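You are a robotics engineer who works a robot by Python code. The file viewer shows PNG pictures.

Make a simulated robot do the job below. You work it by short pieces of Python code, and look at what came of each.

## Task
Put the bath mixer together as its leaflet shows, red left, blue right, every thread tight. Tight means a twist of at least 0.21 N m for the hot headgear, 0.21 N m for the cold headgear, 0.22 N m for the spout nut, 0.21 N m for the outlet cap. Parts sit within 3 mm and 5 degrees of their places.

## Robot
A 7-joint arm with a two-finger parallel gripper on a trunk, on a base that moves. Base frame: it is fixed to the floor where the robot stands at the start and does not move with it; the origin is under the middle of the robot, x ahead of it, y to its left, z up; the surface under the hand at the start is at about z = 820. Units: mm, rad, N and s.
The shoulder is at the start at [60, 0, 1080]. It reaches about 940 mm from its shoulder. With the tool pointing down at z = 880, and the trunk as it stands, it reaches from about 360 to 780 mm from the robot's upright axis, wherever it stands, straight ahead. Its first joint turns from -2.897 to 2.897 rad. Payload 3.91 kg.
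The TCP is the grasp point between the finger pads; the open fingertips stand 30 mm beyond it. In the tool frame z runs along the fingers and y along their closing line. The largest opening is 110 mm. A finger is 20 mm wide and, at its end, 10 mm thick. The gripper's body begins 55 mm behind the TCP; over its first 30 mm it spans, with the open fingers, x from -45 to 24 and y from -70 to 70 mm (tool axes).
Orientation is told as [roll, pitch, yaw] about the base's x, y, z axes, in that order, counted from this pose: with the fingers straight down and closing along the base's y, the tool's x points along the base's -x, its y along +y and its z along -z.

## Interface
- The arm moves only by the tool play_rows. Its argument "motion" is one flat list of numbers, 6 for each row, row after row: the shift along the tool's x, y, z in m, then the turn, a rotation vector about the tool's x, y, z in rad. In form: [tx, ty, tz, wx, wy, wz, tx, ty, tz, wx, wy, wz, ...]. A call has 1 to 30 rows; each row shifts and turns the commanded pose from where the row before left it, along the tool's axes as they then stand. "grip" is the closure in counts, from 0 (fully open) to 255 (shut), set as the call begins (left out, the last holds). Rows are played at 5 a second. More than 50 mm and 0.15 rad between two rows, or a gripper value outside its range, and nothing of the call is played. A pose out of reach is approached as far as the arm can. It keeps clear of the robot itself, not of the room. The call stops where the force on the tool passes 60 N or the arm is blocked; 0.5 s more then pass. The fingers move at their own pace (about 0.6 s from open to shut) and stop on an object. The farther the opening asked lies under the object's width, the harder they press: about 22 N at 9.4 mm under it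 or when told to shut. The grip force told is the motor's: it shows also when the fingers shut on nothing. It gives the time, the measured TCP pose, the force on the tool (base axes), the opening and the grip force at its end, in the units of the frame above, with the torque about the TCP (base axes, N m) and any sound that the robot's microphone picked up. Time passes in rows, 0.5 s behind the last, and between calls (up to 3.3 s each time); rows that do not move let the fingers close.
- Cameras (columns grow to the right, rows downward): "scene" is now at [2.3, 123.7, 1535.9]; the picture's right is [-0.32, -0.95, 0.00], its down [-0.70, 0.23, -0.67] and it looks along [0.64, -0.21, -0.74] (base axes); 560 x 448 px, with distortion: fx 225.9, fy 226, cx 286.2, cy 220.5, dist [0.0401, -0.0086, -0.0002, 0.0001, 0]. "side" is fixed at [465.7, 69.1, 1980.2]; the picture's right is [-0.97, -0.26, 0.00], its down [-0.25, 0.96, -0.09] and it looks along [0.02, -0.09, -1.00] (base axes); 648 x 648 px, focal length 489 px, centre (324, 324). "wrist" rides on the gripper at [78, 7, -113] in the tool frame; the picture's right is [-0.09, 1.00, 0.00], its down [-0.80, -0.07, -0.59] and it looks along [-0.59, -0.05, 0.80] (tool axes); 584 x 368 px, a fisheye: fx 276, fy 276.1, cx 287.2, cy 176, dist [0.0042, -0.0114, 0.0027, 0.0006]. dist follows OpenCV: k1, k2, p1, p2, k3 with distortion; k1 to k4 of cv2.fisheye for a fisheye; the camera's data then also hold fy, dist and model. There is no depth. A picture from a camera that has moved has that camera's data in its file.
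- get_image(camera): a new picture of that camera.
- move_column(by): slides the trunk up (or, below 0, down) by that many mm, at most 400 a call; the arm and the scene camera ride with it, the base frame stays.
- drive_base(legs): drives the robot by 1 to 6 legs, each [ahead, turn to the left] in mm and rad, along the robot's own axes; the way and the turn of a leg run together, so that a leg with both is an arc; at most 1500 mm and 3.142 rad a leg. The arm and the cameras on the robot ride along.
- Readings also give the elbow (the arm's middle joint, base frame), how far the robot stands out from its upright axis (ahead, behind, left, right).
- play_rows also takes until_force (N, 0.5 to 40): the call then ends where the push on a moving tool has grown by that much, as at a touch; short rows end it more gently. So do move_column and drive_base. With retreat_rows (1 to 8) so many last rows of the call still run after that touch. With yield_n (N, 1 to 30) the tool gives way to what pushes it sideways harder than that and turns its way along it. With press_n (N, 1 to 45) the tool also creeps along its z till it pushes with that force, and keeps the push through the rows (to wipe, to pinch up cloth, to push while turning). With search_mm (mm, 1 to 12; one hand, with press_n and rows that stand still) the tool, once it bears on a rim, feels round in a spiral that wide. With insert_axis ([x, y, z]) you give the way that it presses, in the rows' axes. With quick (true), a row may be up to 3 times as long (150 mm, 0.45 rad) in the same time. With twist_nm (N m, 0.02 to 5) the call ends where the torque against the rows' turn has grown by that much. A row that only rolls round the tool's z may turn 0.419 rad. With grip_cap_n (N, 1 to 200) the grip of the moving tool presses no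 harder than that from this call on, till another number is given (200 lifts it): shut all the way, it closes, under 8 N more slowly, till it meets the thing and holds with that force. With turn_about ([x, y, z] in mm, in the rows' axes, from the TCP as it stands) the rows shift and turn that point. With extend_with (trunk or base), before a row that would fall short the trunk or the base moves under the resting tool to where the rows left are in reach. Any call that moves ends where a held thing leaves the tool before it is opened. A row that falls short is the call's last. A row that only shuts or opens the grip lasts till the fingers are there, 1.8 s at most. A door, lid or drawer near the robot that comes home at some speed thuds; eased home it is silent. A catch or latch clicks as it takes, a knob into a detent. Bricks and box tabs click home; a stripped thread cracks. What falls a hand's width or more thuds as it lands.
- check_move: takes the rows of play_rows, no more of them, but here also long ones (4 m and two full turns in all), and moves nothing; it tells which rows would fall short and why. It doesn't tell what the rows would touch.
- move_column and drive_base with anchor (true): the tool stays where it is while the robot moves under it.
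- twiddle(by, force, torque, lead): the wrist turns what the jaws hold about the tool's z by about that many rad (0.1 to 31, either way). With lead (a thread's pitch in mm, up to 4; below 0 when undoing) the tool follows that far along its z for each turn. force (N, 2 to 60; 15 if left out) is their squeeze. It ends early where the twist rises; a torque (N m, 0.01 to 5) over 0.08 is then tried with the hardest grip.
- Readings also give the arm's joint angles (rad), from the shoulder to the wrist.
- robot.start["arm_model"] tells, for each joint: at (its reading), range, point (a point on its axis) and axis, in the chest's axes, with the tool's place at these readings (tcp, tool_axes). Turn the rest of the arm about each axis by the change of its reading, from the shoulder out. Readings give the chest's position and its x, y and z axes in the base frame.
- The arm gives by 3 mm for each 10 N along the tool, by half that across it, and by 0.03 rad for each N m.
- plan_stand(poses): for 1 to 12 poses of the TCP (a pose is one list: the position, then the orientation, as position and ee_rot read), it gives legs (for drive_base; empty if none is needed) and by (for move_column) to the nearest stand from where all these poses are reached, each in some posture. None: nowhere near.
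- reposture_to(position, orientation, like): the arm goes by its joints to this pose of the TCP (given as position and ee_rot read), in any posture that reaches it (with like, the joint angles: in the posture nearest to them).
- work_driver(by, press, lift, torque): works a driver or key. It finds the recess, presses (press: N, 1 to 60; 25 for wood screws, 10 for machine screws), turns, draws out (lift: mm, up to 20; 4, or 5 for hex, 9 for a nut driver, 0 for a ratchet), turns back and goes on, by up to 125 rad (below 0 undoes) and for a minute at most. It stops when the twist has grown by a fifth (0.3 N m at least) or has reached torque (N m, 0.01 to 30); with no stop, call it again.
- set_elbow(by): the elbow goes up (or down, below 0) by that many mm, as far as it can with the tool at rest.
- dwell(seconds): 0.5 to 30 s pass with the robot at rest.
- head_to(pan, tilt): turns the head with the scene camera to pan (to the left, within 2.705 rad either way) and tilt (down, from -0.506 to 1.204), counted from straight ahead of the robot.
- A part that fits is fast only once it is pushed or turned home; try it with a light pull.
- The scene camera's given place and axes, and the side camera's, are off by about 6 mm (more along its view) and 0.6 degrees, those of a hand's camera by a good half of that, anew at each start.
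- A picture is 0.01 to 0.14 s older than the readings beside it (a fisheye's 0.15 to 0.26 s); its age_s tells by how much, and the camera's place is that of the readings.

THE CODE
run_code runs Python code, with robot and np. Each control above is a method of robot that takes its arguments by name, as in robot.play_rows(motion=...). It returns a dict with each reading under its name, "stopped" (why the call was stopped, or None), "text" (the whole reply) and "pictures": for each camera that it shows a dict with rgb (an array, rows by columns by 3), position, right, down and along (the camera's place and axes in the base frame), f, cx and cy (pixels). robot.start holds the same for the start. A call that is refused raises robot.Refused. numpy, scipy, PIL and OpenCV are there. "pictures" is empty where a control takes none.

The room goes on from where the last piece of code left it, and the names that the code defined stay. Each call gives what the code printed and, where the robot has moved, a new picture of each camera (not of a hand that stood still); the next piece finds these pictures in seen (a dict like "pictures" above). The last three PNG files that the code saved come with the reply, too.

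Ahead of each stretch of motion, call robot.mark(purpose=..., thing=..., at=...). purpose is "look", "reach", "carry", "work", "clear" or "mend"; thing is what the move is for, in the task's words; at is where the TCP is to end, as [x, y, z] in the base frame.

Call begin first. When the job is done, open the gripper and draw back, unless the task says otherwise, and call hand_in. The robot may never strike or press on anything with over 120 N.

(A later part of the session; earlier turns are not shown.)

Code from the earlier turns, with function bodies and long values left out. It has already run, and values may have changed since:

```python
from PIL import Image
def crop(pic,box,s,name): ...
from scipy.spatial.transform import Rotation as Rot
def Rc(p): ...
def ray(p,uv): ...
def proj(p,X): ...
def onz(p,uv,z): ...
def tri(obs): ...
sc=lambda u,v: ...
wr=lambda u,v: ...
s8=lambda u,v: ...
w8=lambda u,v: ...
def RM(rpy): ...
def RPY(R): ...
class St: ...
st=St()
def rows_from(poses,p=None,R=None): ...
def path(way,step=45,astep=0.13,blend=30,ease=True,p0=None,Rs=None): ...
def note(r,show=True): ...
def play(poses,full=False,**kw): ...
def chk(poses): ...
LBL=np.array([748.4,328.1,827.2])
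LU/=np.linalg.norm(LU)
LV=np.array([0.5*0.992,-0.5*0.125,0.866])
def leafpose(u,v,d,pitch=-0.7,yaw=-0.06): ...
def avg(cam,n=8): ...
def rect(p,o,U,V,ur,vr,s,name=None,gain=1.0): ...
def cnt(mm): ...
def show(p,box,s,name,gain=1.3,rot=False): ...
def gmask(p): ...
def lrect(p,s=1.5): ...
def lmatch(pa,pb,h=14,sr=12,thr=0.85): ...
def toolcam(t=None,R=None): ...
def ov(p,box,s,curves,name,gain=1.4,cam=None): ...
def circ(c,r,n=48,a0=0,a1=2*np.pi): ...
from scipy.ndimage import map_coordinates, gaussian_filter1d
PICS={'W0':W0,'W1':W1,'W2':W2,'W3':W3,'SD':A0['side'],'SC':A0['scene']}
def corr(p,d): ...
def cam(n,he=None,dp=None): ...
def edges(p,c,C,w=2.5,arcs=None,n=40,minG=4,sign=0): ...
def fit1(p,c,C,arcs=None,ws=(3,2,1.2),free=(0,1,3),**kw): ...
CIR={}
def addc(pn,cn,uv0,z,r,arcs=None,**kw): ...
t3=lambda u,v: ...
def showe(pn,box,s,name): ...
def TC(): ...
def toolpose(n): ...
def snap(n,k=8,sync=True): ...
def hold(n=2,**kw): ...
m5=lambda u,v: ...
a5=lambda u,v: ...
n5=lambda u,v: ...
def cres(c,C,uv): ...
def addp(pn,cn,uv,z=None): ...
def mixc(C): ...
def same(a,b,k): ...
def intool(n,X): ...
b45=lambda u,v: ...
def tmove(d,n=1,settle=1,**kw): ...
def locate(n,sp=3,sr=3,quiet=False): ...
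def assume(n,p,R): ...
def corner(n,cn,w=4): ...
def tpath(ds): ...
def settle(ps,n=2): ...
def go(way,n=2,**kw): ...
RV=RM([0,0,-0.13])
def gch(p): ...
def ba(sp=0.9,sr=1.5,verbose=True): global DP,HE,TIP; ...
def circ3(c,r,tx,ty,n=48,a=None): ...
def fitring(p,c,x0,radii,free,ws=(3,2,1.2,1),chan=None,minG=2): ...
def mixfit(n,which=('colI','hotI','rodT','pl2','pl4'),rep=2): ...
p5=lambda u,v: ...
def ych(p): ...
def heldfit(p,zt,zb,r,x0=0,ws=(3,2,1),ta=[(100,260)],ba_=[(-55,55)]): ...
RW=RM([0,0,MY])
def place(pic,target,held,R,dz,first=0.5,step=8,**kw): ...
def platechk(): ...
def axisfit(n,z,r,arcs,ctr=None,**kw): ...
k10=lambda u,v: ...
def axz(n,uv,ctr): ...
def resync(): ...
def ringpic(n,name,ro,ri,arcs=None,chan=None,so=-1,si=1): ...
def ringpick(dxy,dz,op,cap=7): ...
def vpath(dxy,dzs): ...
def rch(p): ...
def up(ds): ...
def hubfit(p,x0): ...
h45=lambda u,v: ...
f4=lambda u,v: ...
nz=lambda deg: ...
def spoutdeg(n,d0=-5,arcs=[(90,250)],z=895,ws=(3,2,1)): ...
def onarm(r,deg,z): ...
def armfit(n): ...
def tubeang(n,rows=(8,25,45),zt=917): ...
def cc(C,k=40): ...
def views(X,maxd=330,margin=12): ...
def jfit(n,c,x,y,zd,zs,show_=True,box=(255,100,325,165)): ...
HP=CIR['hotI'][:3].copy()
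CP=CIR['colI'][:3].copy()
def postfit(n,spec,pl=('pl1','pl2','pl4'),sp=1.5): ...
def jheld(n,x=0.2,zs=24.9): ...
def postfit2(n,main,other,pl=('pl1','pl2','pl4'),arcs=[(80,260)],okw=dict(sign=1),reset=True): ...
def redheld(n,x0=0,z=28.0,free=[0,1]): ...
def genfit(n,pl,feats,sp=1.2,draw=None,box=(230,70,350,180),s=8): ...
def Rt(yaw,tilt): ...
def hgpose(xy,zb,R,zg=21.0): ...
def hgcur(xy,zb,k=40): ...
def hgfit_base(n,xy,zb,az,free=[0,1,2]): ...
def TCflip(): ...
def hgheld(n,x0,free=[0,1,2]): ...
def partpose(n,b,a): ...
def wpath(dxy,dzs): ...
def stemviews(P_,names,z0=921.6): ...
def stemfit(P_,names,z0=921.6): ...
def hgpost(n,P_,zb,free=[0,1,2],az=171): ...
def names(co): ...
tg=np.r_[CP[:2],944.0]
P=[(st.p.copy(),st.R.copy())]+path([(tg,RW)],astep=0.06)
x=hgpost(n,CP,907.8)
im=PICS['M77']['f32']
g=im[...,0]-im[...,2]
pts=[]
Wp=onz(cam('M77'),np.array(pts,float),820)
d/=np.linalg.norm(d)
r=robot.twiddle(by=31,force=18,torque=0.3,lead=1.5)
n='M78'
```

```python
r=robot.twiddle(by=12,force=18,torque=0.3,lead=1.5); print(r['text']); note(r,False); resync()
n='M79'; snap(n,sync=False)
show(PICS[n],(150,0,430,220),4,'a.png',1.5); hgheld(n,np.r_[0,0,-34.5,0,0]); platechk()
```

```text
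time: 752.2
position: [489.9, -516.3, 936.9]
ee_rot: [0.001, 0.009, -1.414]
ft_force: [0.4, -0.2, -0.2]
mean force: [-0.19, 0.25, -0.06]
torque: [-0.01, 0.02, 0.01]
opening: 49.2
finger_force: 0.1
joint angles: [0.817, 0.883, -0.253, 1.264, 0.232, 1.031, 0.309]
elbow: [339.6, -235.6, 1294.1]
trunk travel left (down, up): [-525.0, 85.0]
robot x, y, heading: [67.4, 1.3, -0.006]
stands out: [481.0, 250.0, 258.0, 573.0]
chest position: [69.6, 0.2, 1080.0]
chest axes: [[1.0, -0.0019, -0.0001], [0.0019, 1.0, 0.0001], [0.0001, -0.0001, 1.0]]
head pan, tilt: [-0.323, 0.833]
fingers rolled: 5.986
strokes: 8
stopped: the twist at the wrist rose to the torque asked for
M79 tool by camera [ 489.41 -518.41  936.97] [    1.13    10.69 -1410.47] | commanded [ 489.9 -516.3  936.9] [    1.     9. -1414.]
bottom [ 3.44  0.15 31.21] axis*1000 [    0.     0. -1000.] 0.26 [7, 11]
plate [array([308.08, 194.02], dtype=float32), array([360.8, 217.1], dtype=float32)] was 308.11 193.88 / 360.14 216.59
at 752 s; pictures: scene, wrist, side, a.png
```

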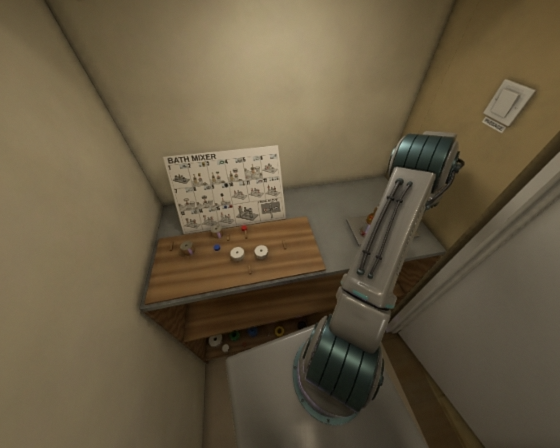

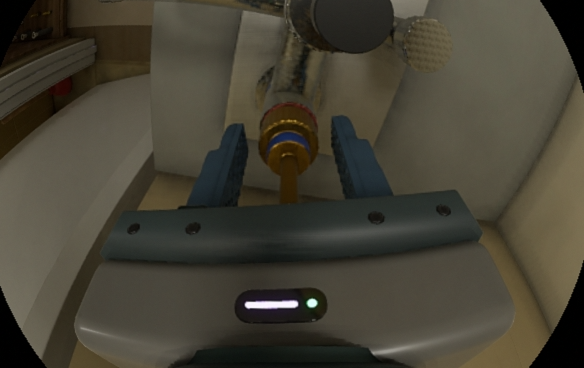

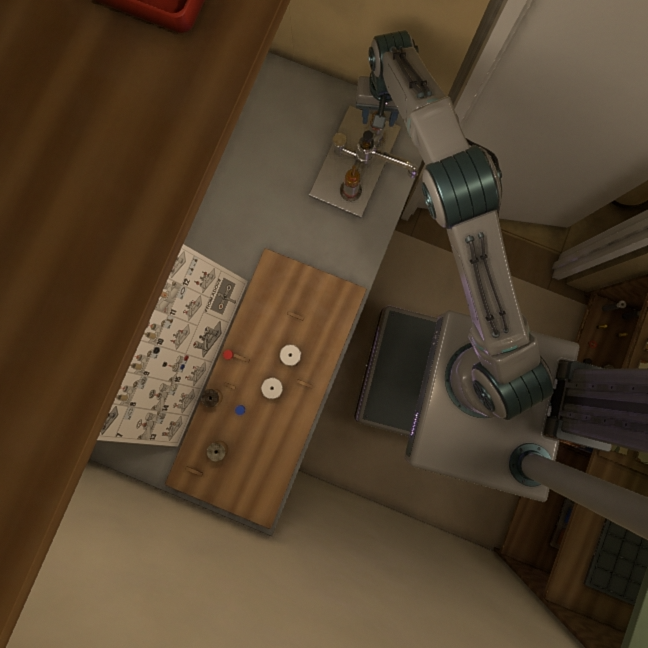

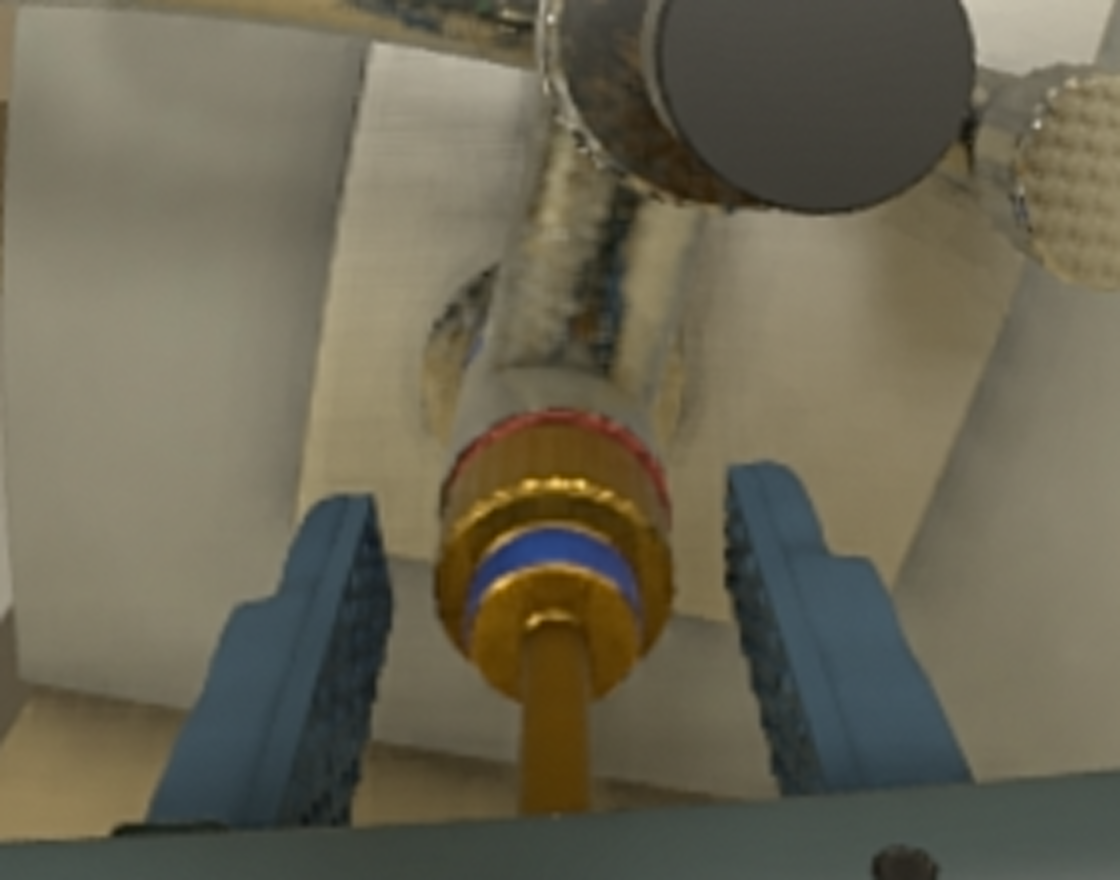

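```python
Sc=avg('scene',8); PICS['SC2']=Sc
a=show(PICS['P17'],(10,0,110,100),6,None,1.8); b=show(PICS['P16'],(484,170,584,270),6,None,2.2)
Image.fromarray(np.hstack([a,b])).save('a.png')
for k in('sh1','sh2','h1','red','blue'): print(k,CIR[k],[(v[0],round(v[1]),round(v[2])) for v in sorted(views(CIR[k],400),key=lambda t:t[1])[:8]])
```

```text
sh1 [654.92 305.41 866.49  20.33] [('G6', 143, 54), ('P9', 154, 52), ('P8', 165, 31), ('G1', 203, 55), ('W4', 205, 54), ('P17', 206, 50), ('W3', 239, 43)]
sh2 [699.66 193.22 866.52  20.35] [('G1', 157, 41), ('W4', 159, 41), ('W2', 198, 38), ('W3', 204, 31), ('P8', 249, 56)]
h1 [550.5   53.37 855.36  23.65] [('G11', 201, 54), ('P15', 207, 50), ('P10', 218, 48), ('G10', 227, 52), ('P14', 238, 49), ('G9', 255, 56), ('P13', 256, 56), ('P12', 262, 54)]
red [693.08  89.12 841.4   10.72] [('G1', 176, 36), ('W4', 178, 35), ('G2', 178, 42), ('P2', 180, 42), ('P3', 180, 42), ('P1', 183, 41), ('W3', 227, 29), ('G8', 271, 60)]
blue [631.49 205.57 841.41  10.75] [('G1', 156, 24), ('W4', 158, 24), ('W3', 209, 17), ('G6', 220, 60), ('P9', 229, 58), ('P8', 241, 46)]
at 752 s; pictures: a.png
```

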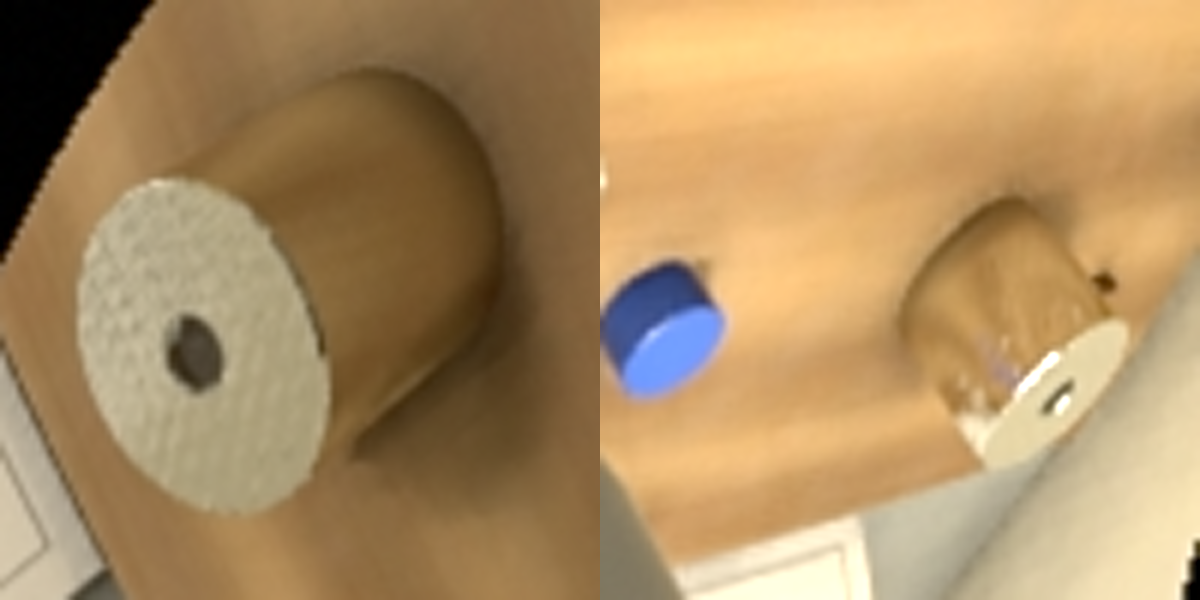

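```python
def lview(k,s=3):
    p=dict(PICS[k]); c=cam(k)
    for q_ in('position','right','down','along'): p[q_]=c[q_]
    g,msk,mm=lrect(p,s); return np.clip(g*1.5,0,255).astype(np.uint8)
for k,f in(('W1','a.png'),('W2','b.png')):
    Image.fromarray(lview(k)).save(f)
ov(PICS['P17'],np.array((10,0,110,100)),8,[cc(CIR['sh1']),cc(np.r_[CIR['sh1'][:2],829.8,20.3]),cc(np.r_[CIR['sh1'][:3],4.6],16)],'c.png',gain=1.8,cam=cam('P17'));
```

```text
at 752 s; pictures: a.png, b.png, c.png
```

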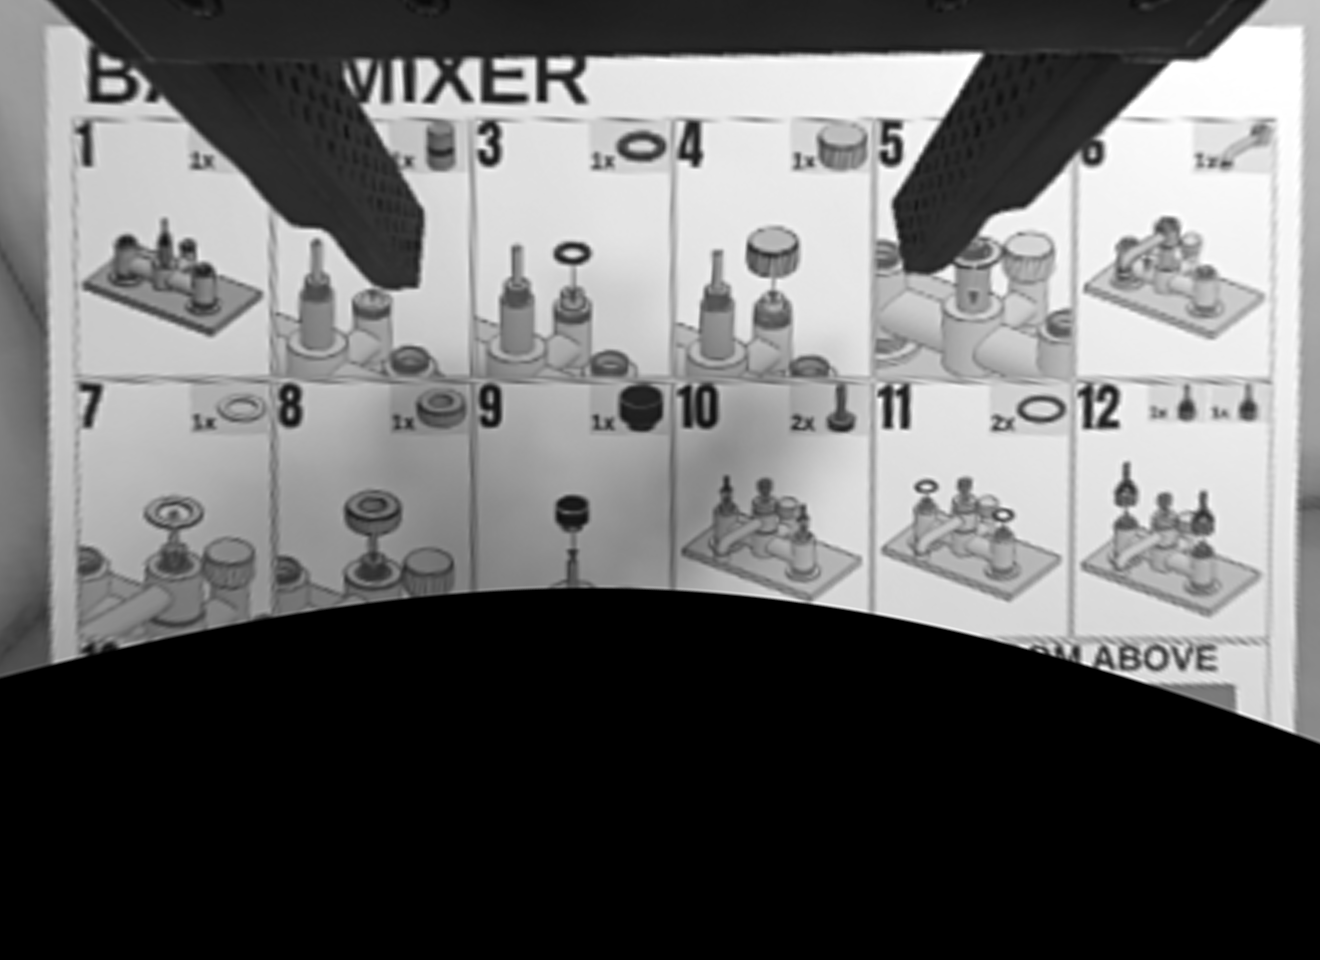

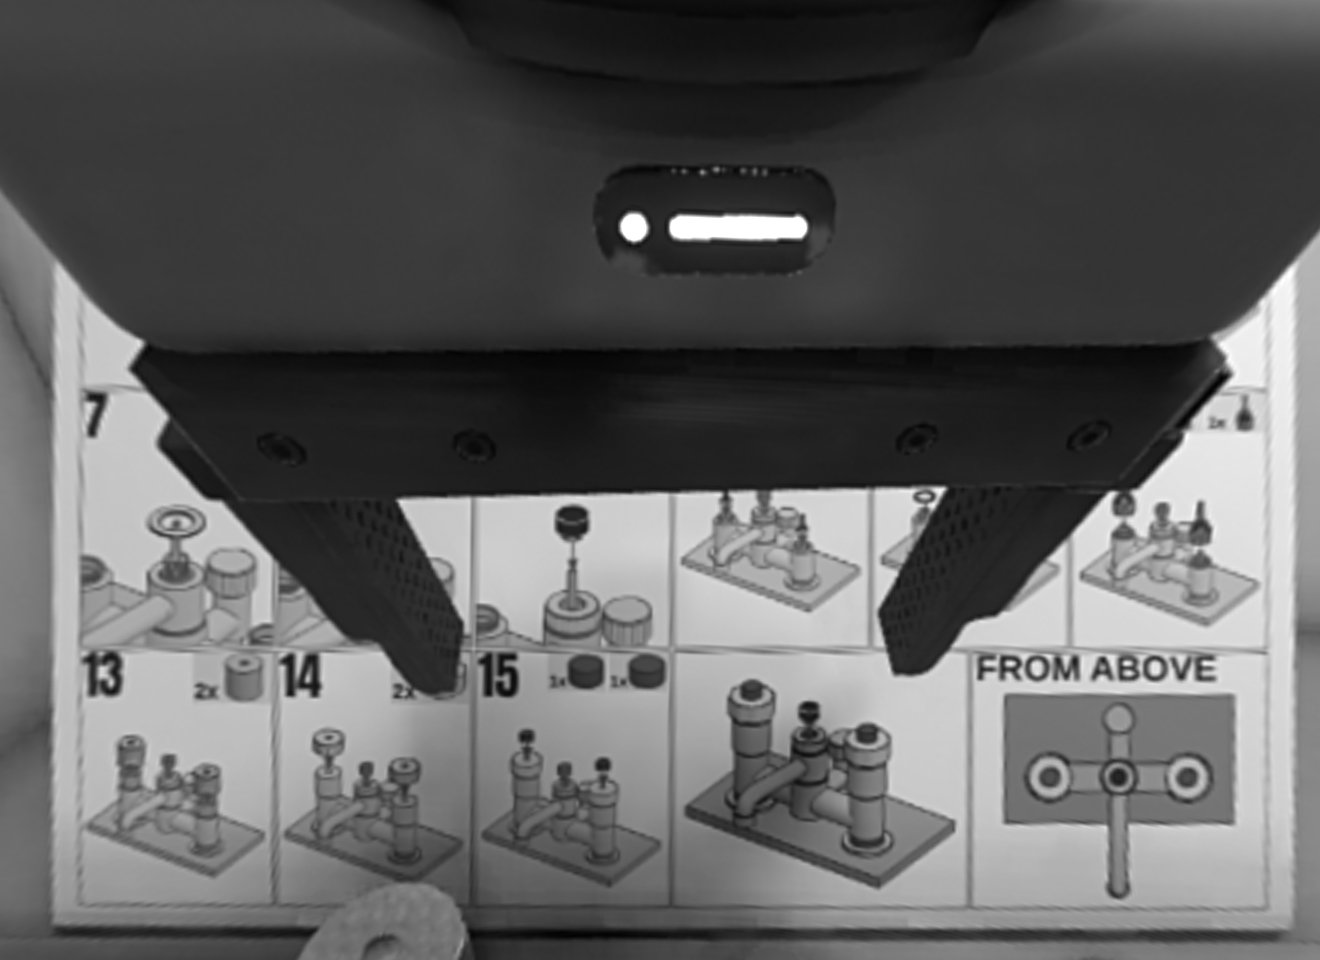

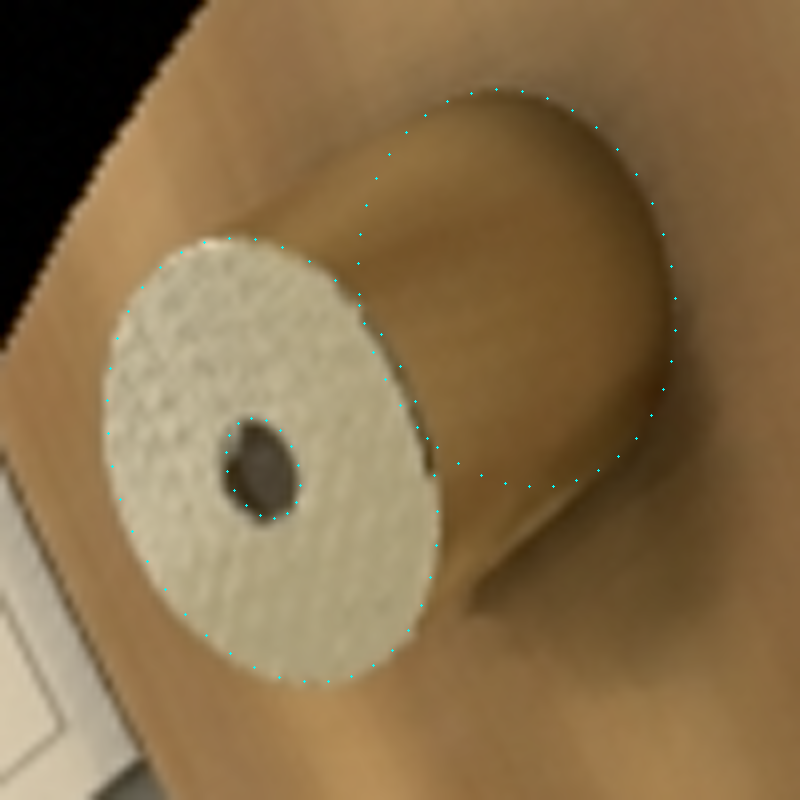

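```python
LN=np.cross(LU,LV); LN/=np.linalg.norm(LN); LN*=np.sign(-LN[0]); print(LBL,LU,LV,LN)
def leafclear(p,R):
    pts=[[sx,sy,z] for sx,sy,z in [(-10,45,30),(-10,-45,30),(-45,25,-55),(-45,-25,-55),(-24,60,-55),(-24,-60,-55),(-50,25,-110),(-50,-25,-110),(-55,0,-135),(-60,0,-205)]]
    return [(round(float((p+R@np.array(v,float)-LBL)@LN))) for v in pts]
print(leafclear(np.r_[CIR['sh2'][:2],877],RV)); print(leafclear(np.r_[CIR['red'][:2],863],RV)); print(leafclear(np.r_[CIR['sh1'][:2],877],RV))
S2=CIR['sh2']; p0=st.p.copy()
w=[(p0+[0,0,82],RM([0,0,-1.3])),(np.r_[505,-440,1030],RM([0,0,-1.1])),(np.r_[540,-340,1025],RM([0,0,-0.85])),(np.r_[S2[:2]+[-25,-50],950],RV),(np.r_[S2[:2],908],RV)]
P=settle(path(w,step=46,astep=0.14,blend=18),3); print(len(P))
print(robot.check_move(motion=rows_from(P))['text'])
```

```text
[748.4 328.1 827.2] [-0.13 -0.99  0.  ] [ 0.5  -0.06  0.87] [-0.86  0.11  0.5 ]
[28, 29, 41, 41, 59, 59, 64, 64, 72, 103]
[16, 16, 28, 28, 46, 46, 51, 51, 59, 90]
[79, 79, 91, 91, 109, 110, 114, 115, 123, 153]
23
every row is in reach
at 752 s; pictures: scene, wrist, side
```

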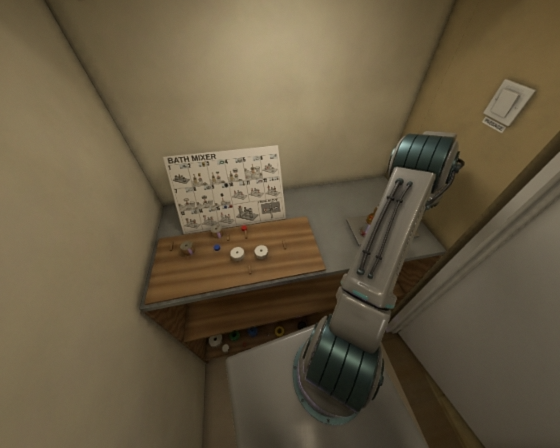

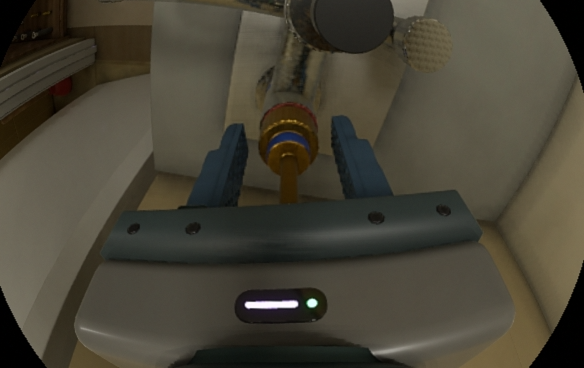

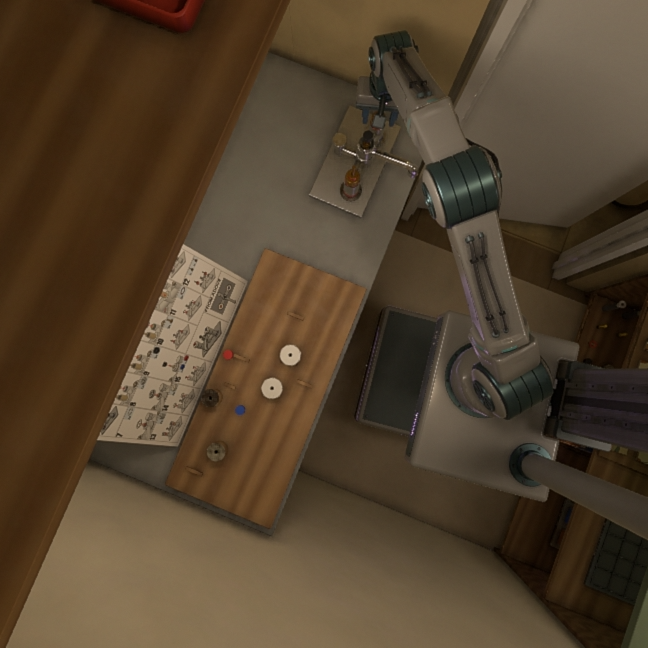

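```python
robot.mark(purpose='reach',thing='first chrome shroud',at=list(np.r_[S2[:2],877.]))
r=play(P,grip=cnt(55))
n='P19'; snap(n,sync=False)
def shfit(n,c,C):
    T_,uv,m=fit1(PICS[n],c,np.r_[C[:3],20.35],None,ws=(5,3,1.5,1),free=(0,1)); print('top',T_,len(uv),round(m,2))
    H_,uv,m=fit1(PICS[n],c,np.r_[T_[:3],4.7],None,ws=(2,1.5,1),free=(0,1,3)); print('hole',H_,len(uv),round(m,2))
    return T_,H_
T_,H_=shfit(n,cam(n),S2)
ov(PICS[n],np.array((220,60,360,190)),7,[cc(T_),cc(H_,16),cc(np.r_[T_[:2],829.8,20.35])],'a.png',gain=1.8,cam=cam(n));
```

```text
t 756.9 pos [698.4, 194.9, 907.1] rot [-0.004, -0.002, -0.133] F [0.3, 0.5, 1.5] T [0.02, 0.02, 0.0] open 54.2 ff 0.2 stop None | log 0
  >> ['mean force: [0.4, 0.5, 0.17]', "joints allow a turn about the tool's z of: [3.142, -4.014]"]
P19 tool by camera [698.3  194.2  906.95] [  -3.41   -1.28 -129.97] | commanded [699.66 193.22 908.  ] [   0.    0. -130.]
top [699.34 192.72 866.52  20.35] 30 0.22
hole [699.61 192.71 866.52   4.69] 37 0.16
at 757 s; pictures: scene, wrist, side, a.png
```

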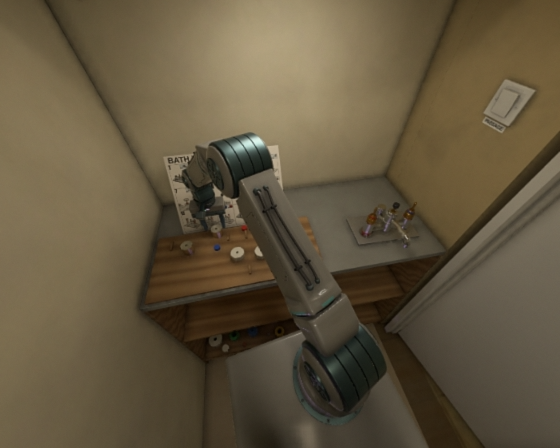

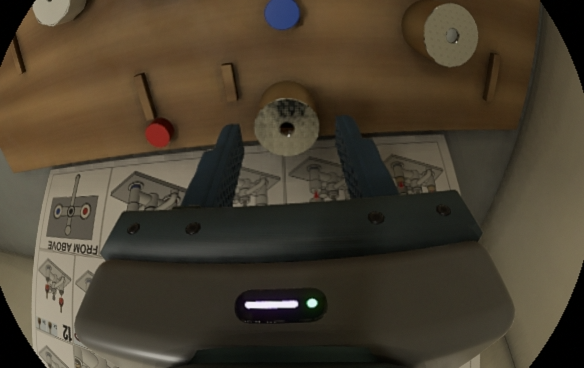

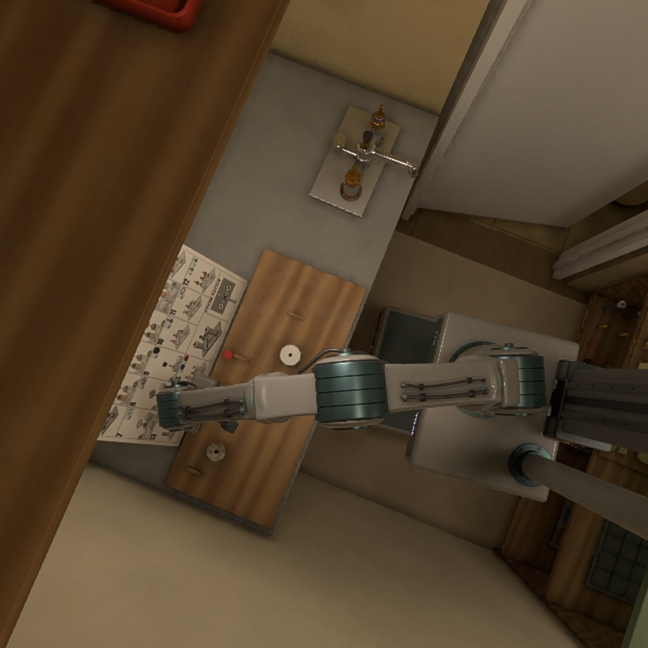

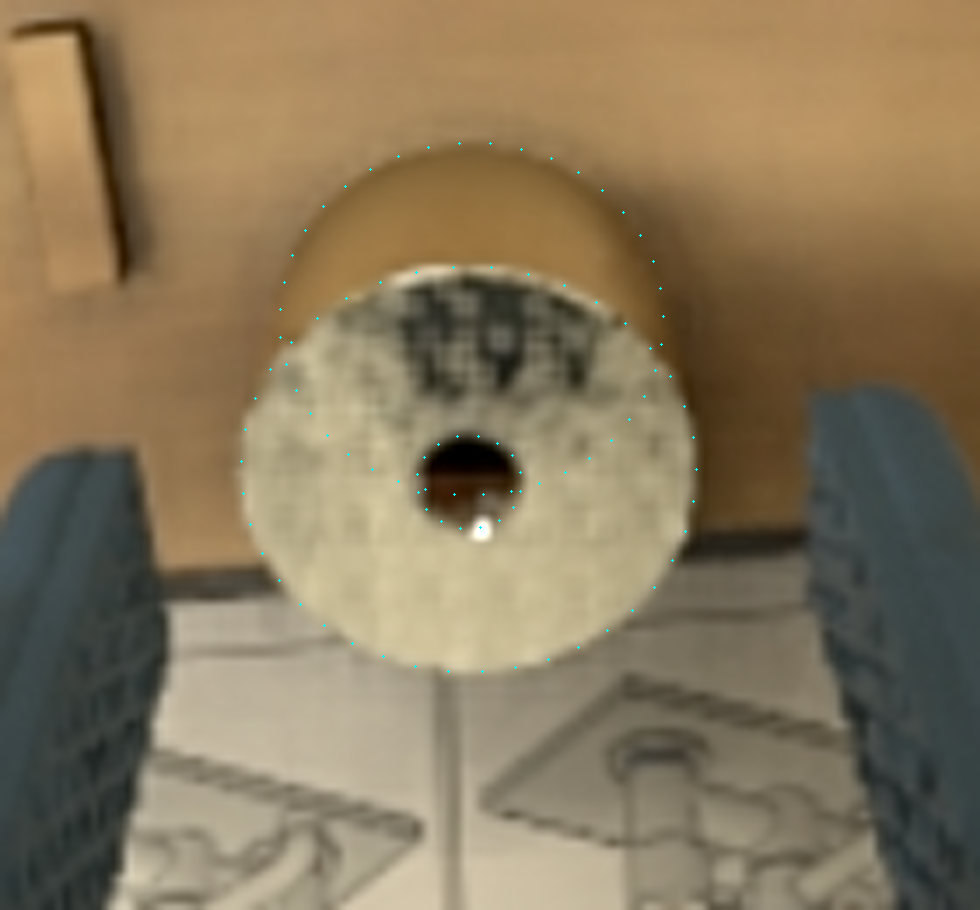

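```python
def pick(n,xy,z,op,**kw):
    st.p,st.R=toolpose(n); q=np.r_[xy[:2],z]
    play([(st.p+(q-st.p)*np.array([0.7,0.7,0.4]),RV),(st.p+(q-st.p)*np.array([1,1,0.82]),RV),(q,RV)],grip=cnt(op))
    return hold(4,grip=255,**(kw or dict(grip_cap_n=200)))
r=pick('P19',[699.45,192.7],877.5,52)
n='G15'; snap(n,sync=False)
def cylheld(n,zt,h,rad,rh=None,x0=0,free=[0,1,2]):
    R_=[(rad,0,[(-70,55),(115,235)],0),(rad,0,[(120,230)],-h)]+([(rh,0,None,0)] if rh else [])
    x,m,cn=fitring(PICS[n],TCflip(),np.r_[-x0,0,-zt,0,0],R_,free,ws=(3,2,1.2,1))
    Q=Rot.from_rotvec([x[3],x[4],0]).as_matrix(); F=np.diag([-1.,1,-1])
    t=F@x[:3]; a=F@Q[:,2]; print('top',t,'axis*1000',a*1000,round(m,2),cn)
    cur=[np.array([F@(x[:3]+Q@v) for v in cc([0,0,dz,r_],40 if r_>8 else 16)]) for r_,s_,a_,dz in R_]
    return t,a,cur
cylheld(n,11,36.6,20.35,4.7,free=[0,1]); t,a,cur=cylheld(n,11,36.6,20.35,4.7)
ov(PICS[n],np.array((220,80,360,210)),7,cur,'a.png',gain=1.8,cam=TC());
```

```text
t 757.9 pos [700.1, 193.2, 876.9] rot [0.001, 0.005, -0.132] F [-0.1, -1.1, 0.2] T [0.01, 0.0, 0.01] open 52.2 ff 0.1 stop None | log 0
  >> ["joints allow a turn about the tool's z of: [3.142, -4.014]"]
t 759.0 pos [700.2, 193.5, 876.9] rot [0.001, 0.005, -0.132] F [-0.5, -0.6, 0.2] T [-0.01, 0.01, -0.02] open 40.0 ff 22.3 stop None | log 0
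  >> ['mean force: [0.11, -0.03, 0.35]', "joints allow a turn about the tool's z of: [3.142, -4.014]"]
G15 tool by camera [699.82 193.7  877.45] [   1.64    7.08 -131.04] | commanded [699.45 192.7  877.5 ] [   0.    0. -130.]
top [-0.6  -0.33 11.  ] axis*1000 [    0.     0. -1000.] 0.32 [19, 12, 26]
top [-0.75 -0.41 11.21] axis*1000 [    0.     0. -1000.] 0.28 [19, 12, 28]
at 759 s; pictures: scene, wrist, side, a.png
```

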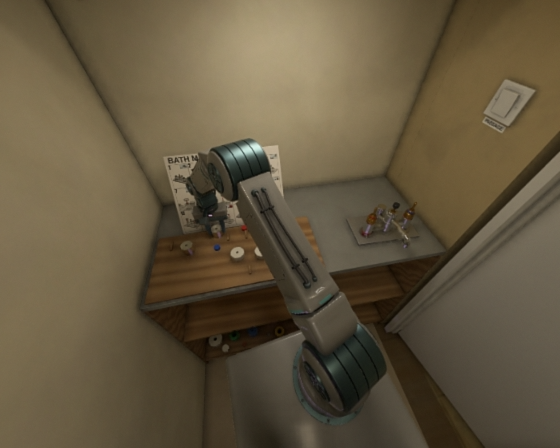

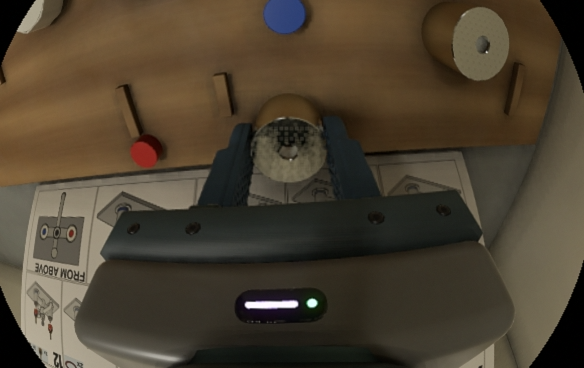

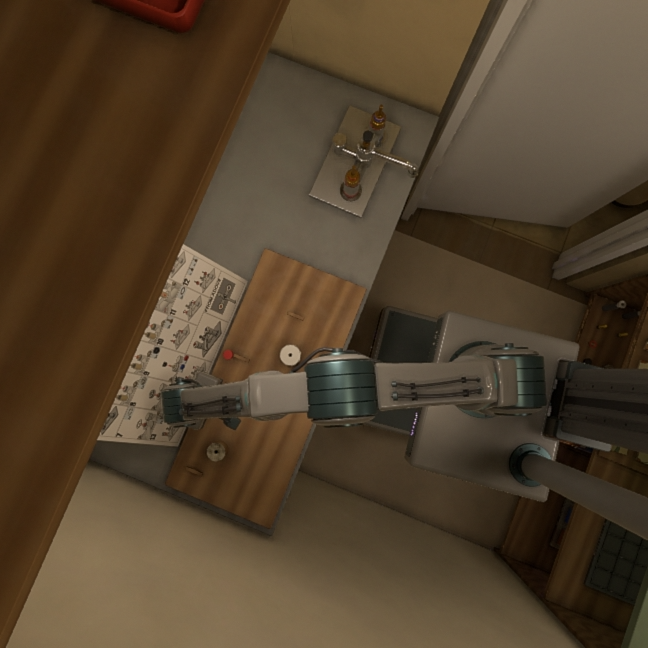

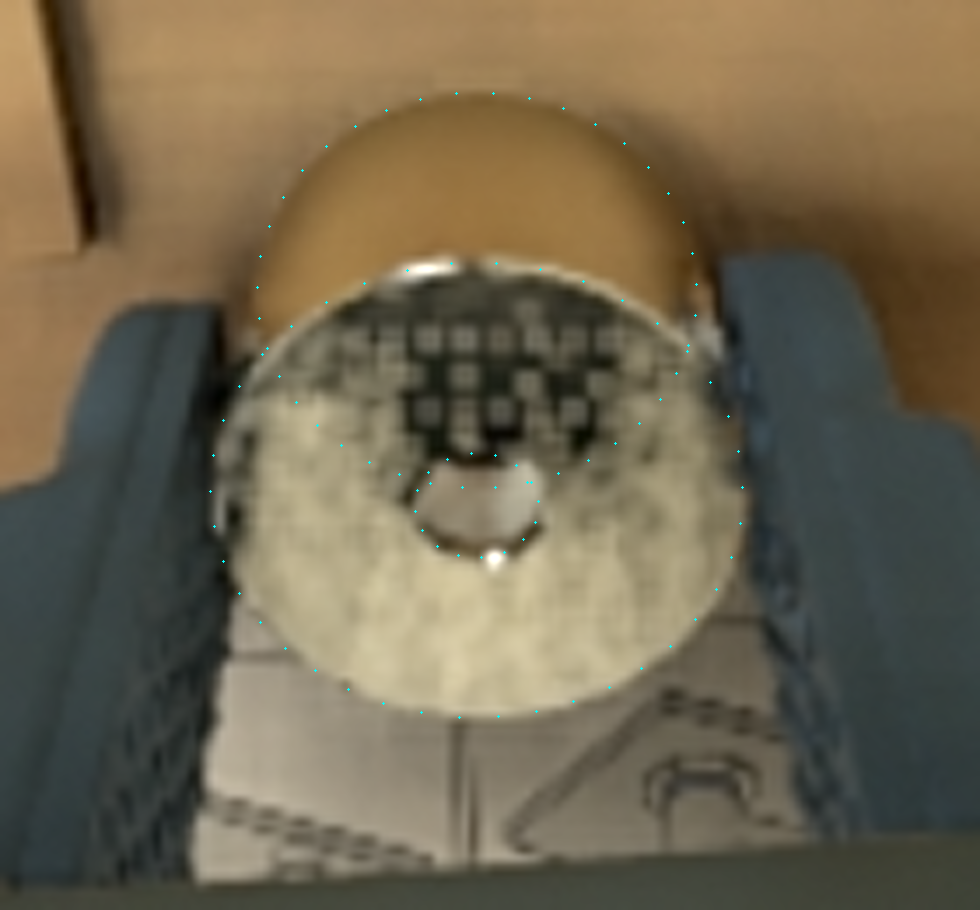

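```python
tg=np.r_[HP[:2],997.]
robot.mark(purpose='carry',thing='first chrome shroud over the hot headgear',at=list(np.r_[HP[:2],948.5]))
st.p,st.R=toolpose('G15'); p0=st.p.copy()
w=[(p0+[-4,0,45],RV),(np.r_[570,-200,1035],RW),(np.r_[HP[:2]+[1,3],1046],RW),(tg,RW)]
P=settle(path(w,step=44,blend=14),3); print(len(P))
r=play(P)
n='M80'; snap(n,sync=False)
t,a,cur=cylheld(n,11.1,36.6,20.35,4.7,x0=-0.7)
show(PICS[n],(90,0,370,200),4,'a.png',1.5);
```

```text
20
t 763.1 pos [514.2, -369.5, 995.2] rot [0.0, -0.006, -0.155] F [1.0, -0.6, -0.1] T [0.02, -0.01, 0.02] open 40.0 ff 21.6 stop None | log 0
  >> ['mean force: [0.32, -0.05, -0.85]', "joints allow a turn about the tool's z of: [4.363, -3.142]"]
M80 tool by camera [ 514.98 -370.39  996.17] [  -0.3    -6.71 -154.85] | commanded [ 513.53 -368.26  997.  ] [   0.      0.   -155.66]
top [-1.12  0.1  11.9 ] axis*1000 [    0.     0. -1000.] 0.36 [20, 11, 36]
at 763 s; pictures: scene, wrist, side, a.png
```

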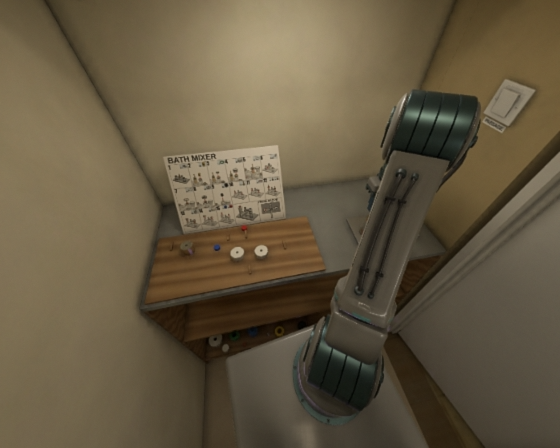

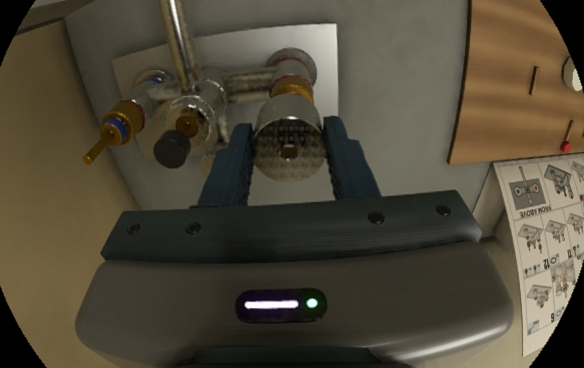

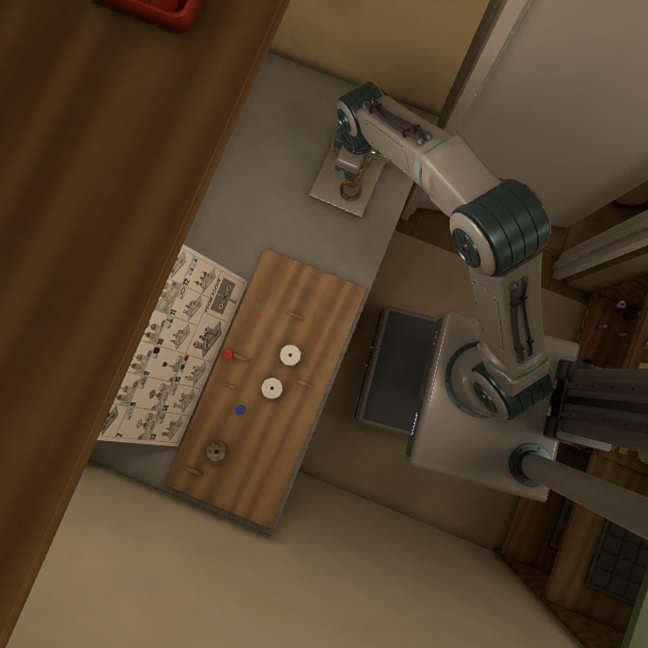

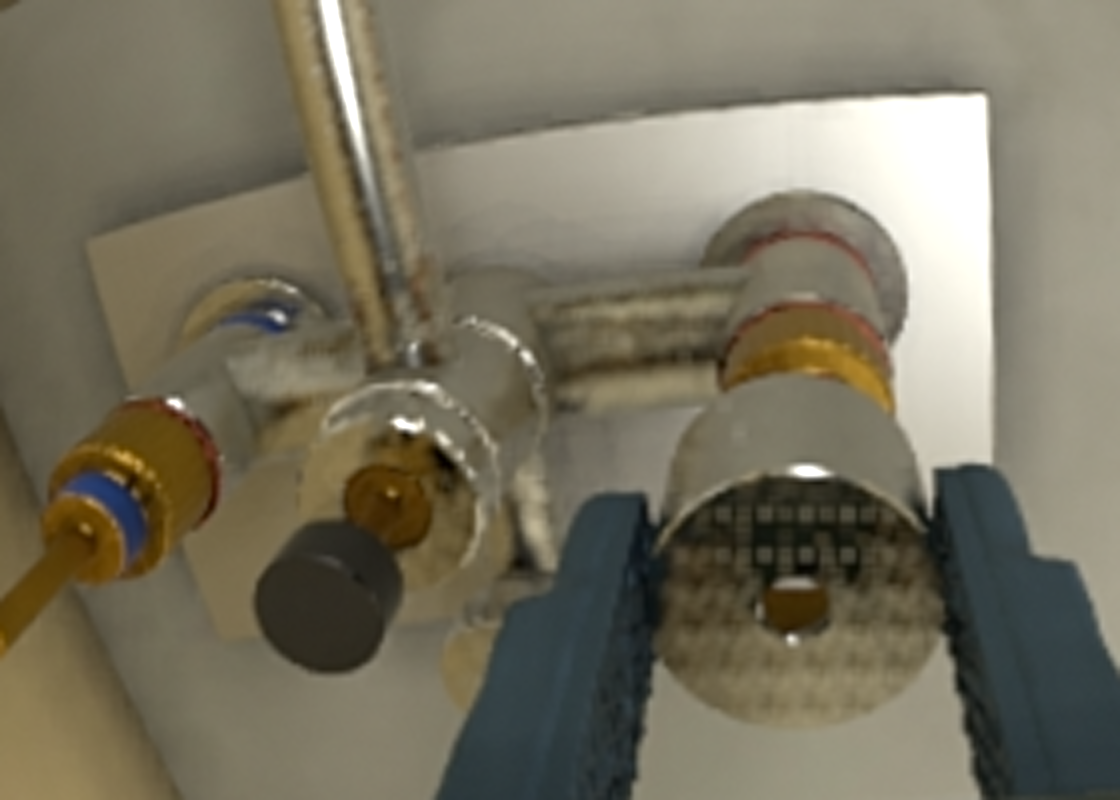

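```python
CIR['hspT'][2]=972.4; CIR['cspT'][2]=972.4
FH=dict(knobT=dict(),hotW=dict(ch=rch,sign=-1,arcs=[(100,240)]))
genfit(n,('pl1','pl3'),FH,draw=['hotW','knobT','cspT','hspT','colW']+[np.r_[HP[:2],902.4+dz,r_] for dz,r_ in((0,16.34),(20.15,16.34))],box=(70,50,350,200),s=4)
print(intool(n,CIR['hspT'][:3]))
C,uv,m=fit1(PICS[n],cam(n),CIR['cspT'],ws=(2,1),free=(0,1)); print(C-CIR['cspT'],m)
cylheld(n,11.1,36.6,20.35,4.7,x0=-0.7,free=[0,1]);
```

```text
knobT [0.02 0.04] 49 0.15
  hotW [-0.03 -0.06] 22 0.39
M80 dp [-1.08 -0.69 -1.42  0.55  1.81  0.29] cost 19.3 tool [ 513.36 -370.84  996.84] [   1.36   -6.31 -154.01] cmd [ 513.53 -368.26  997.  ] [   0.      0.   -155.66]
  corners [('pl1', array([-0.5,  1.4])), ('pl3', array([-0.3, -0.4]))]
[ 0.38  2.54 24.45]
[-0.2   0.21  0.    0.  ] 0.14180115389085873
top [-0.56  0.14 11.1 ] axis*1000 [    0.     0. -1000.] 0.32 [19, 12, 33]
at 763 s; pictures: a.png
```

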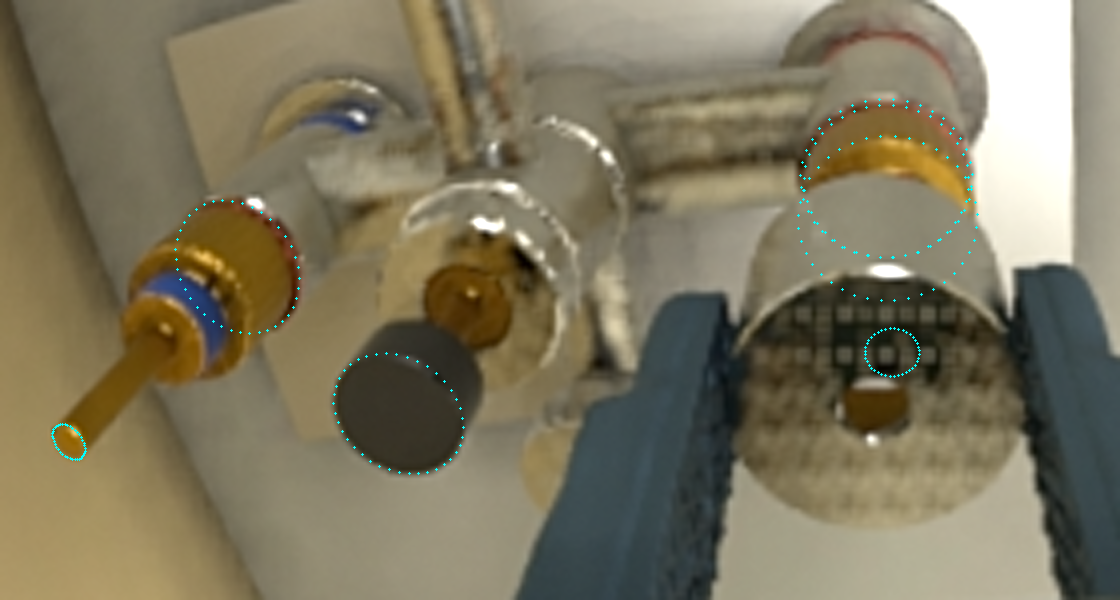

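```python
held=np.array([-0.62,-0.03,11.1])
r=place(n,CIR['hspT'],held,RW,5.5)
n='M81'; snap(n,sync=False)
FH=dict(knobT=dict(),hotW=dict(ch=rch,sign=-1,arcs=[(100,240)]),cspT=dict())
genfit(n,('pl1','pl3'),FH,draw=['hotW','knobT','cspT','hspT','colW']+[np.r_[HP[:2],902.4+dz,r_] for dz,r_ in((0,16.34),(20.15,16.34))],box=(60,50,340,200),s=4)
print(intool(n,CIR['hspT'][:3]))
```

```text
t 764.2 pos [513.0, -367.8, 989.7] rot [0.002, 0.002, -0.155] F [-0.2, 1.3, 0.0] T [0.0, 0.02, -0.01] open 40.0 ff 22.5 stop None | log 0
  >> ['mean force: [0.26, 0.23, -0.51]', "joints allow a turn about the tool's z of: [4.363, -3.142]"]
M81 tool by camera [ 513.31 -367.46  990.33] [   3.27    4.73 -153.05] | commanded [ 512.92 -368.13  989.  ] [   0.      0.   -155.66]
  knobT [ 0.18 -0.06] 50 0.22
  hotW [-0.18 -0.15] 17 0.35
  cspT [-0.06  0.14] 55 0.14
M81 dp [ 0.24 -0.23  0.85 -3.08 -0.04  2.1 ] cost 27.8 tool [ 514.03 -367.38  989.75] [   4.2     1.56 -154.77] cmd [ 512.92 -368.13  989.  ] [   0.      0.   -155.66]
  corners [('pl1', array([-0.1,  1.9])), ('pl3', array([ 0., -0.]))]
[ 0.33 -1.02 17.34]
at 764 s; pictures: scene, wrist, side, a.png
```

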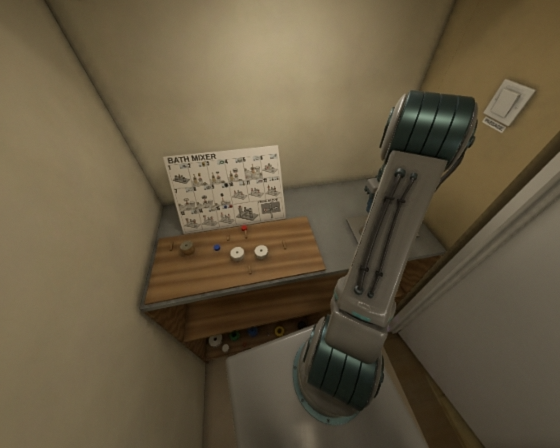

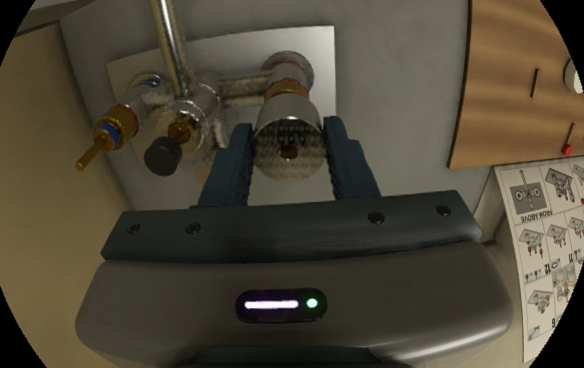

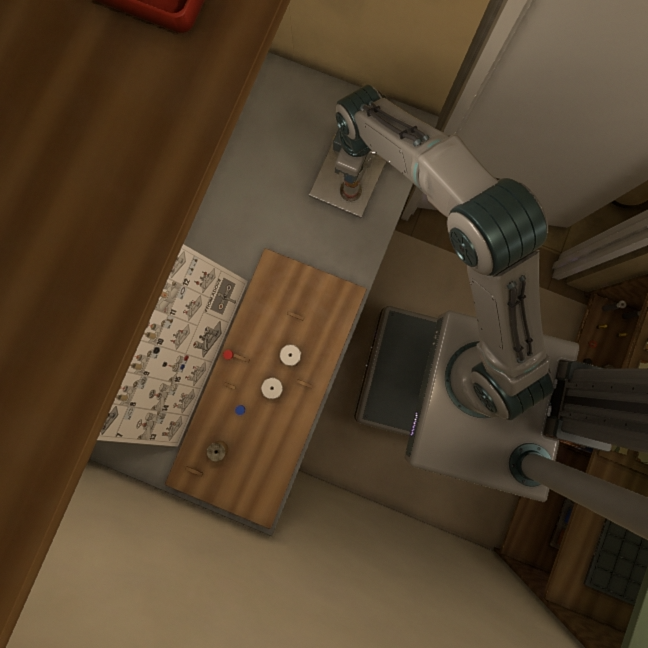

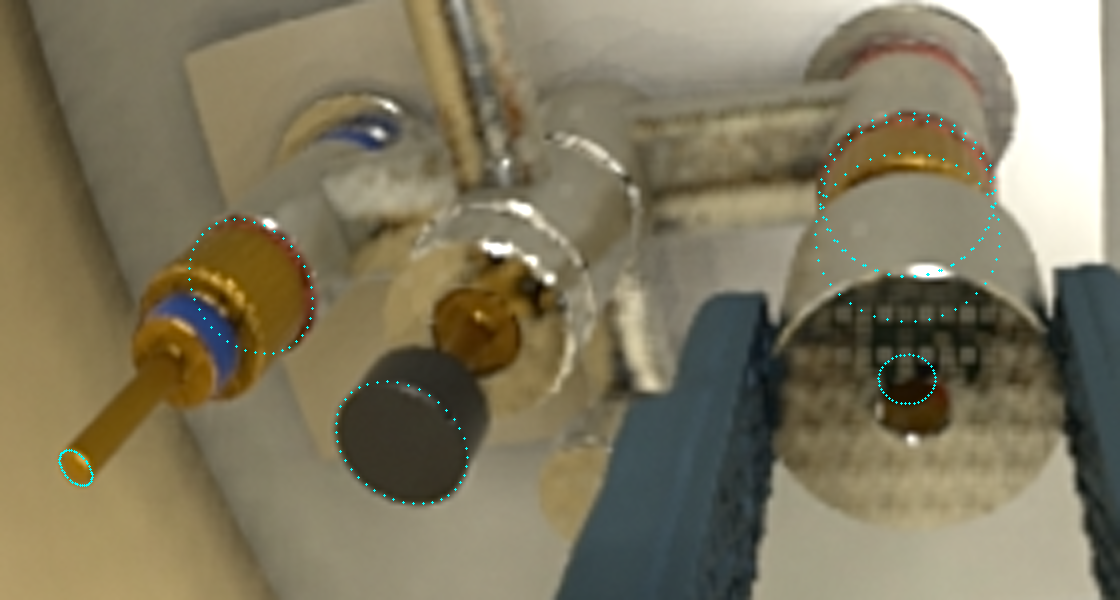

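```python
r=play(vpath((0.8,-0.75),[0.5,1,1.2,1.2,1.5,2,3,4.5,4.5,4.5,4.5,4,3,2,1.5,1.5,1.5,1.5,1.5,1.5]),until_force=4)
n='M82'; snap(n,sync=False)
show(PICS[n],(60,40,360,220),4,'a.png',1.5);
```

```text
t 768.4 pos [512.2, -369.2, 948.4] rot [0.002, 0.002, -0.155] F [-0.2, 0.6, 0.2] T [0.0, 0.01, 0.0] open 40.0 ff 22.0 stop stopped in row 18: the force on the tool changed by as much as was asked; the commanded pose now lies on the row's line, as far along as the tool got | log 0
  >> ["joints allow a turn about the tool's z of: [4.363, -3.142]", "stopped in row 18: the force on the tool changed by as much as was asked; the commanded pose now lies on the row's line, as far along as the tool got"]
M82 tool by camera [ 512.5  -369.18  949.06] [   2.34    3.16 -151.62] | commanded [ 512.2 -369.2  948.4] [   2.    2. -155.]
at 768 s; pictures: scene, wrist, side, a.png
```

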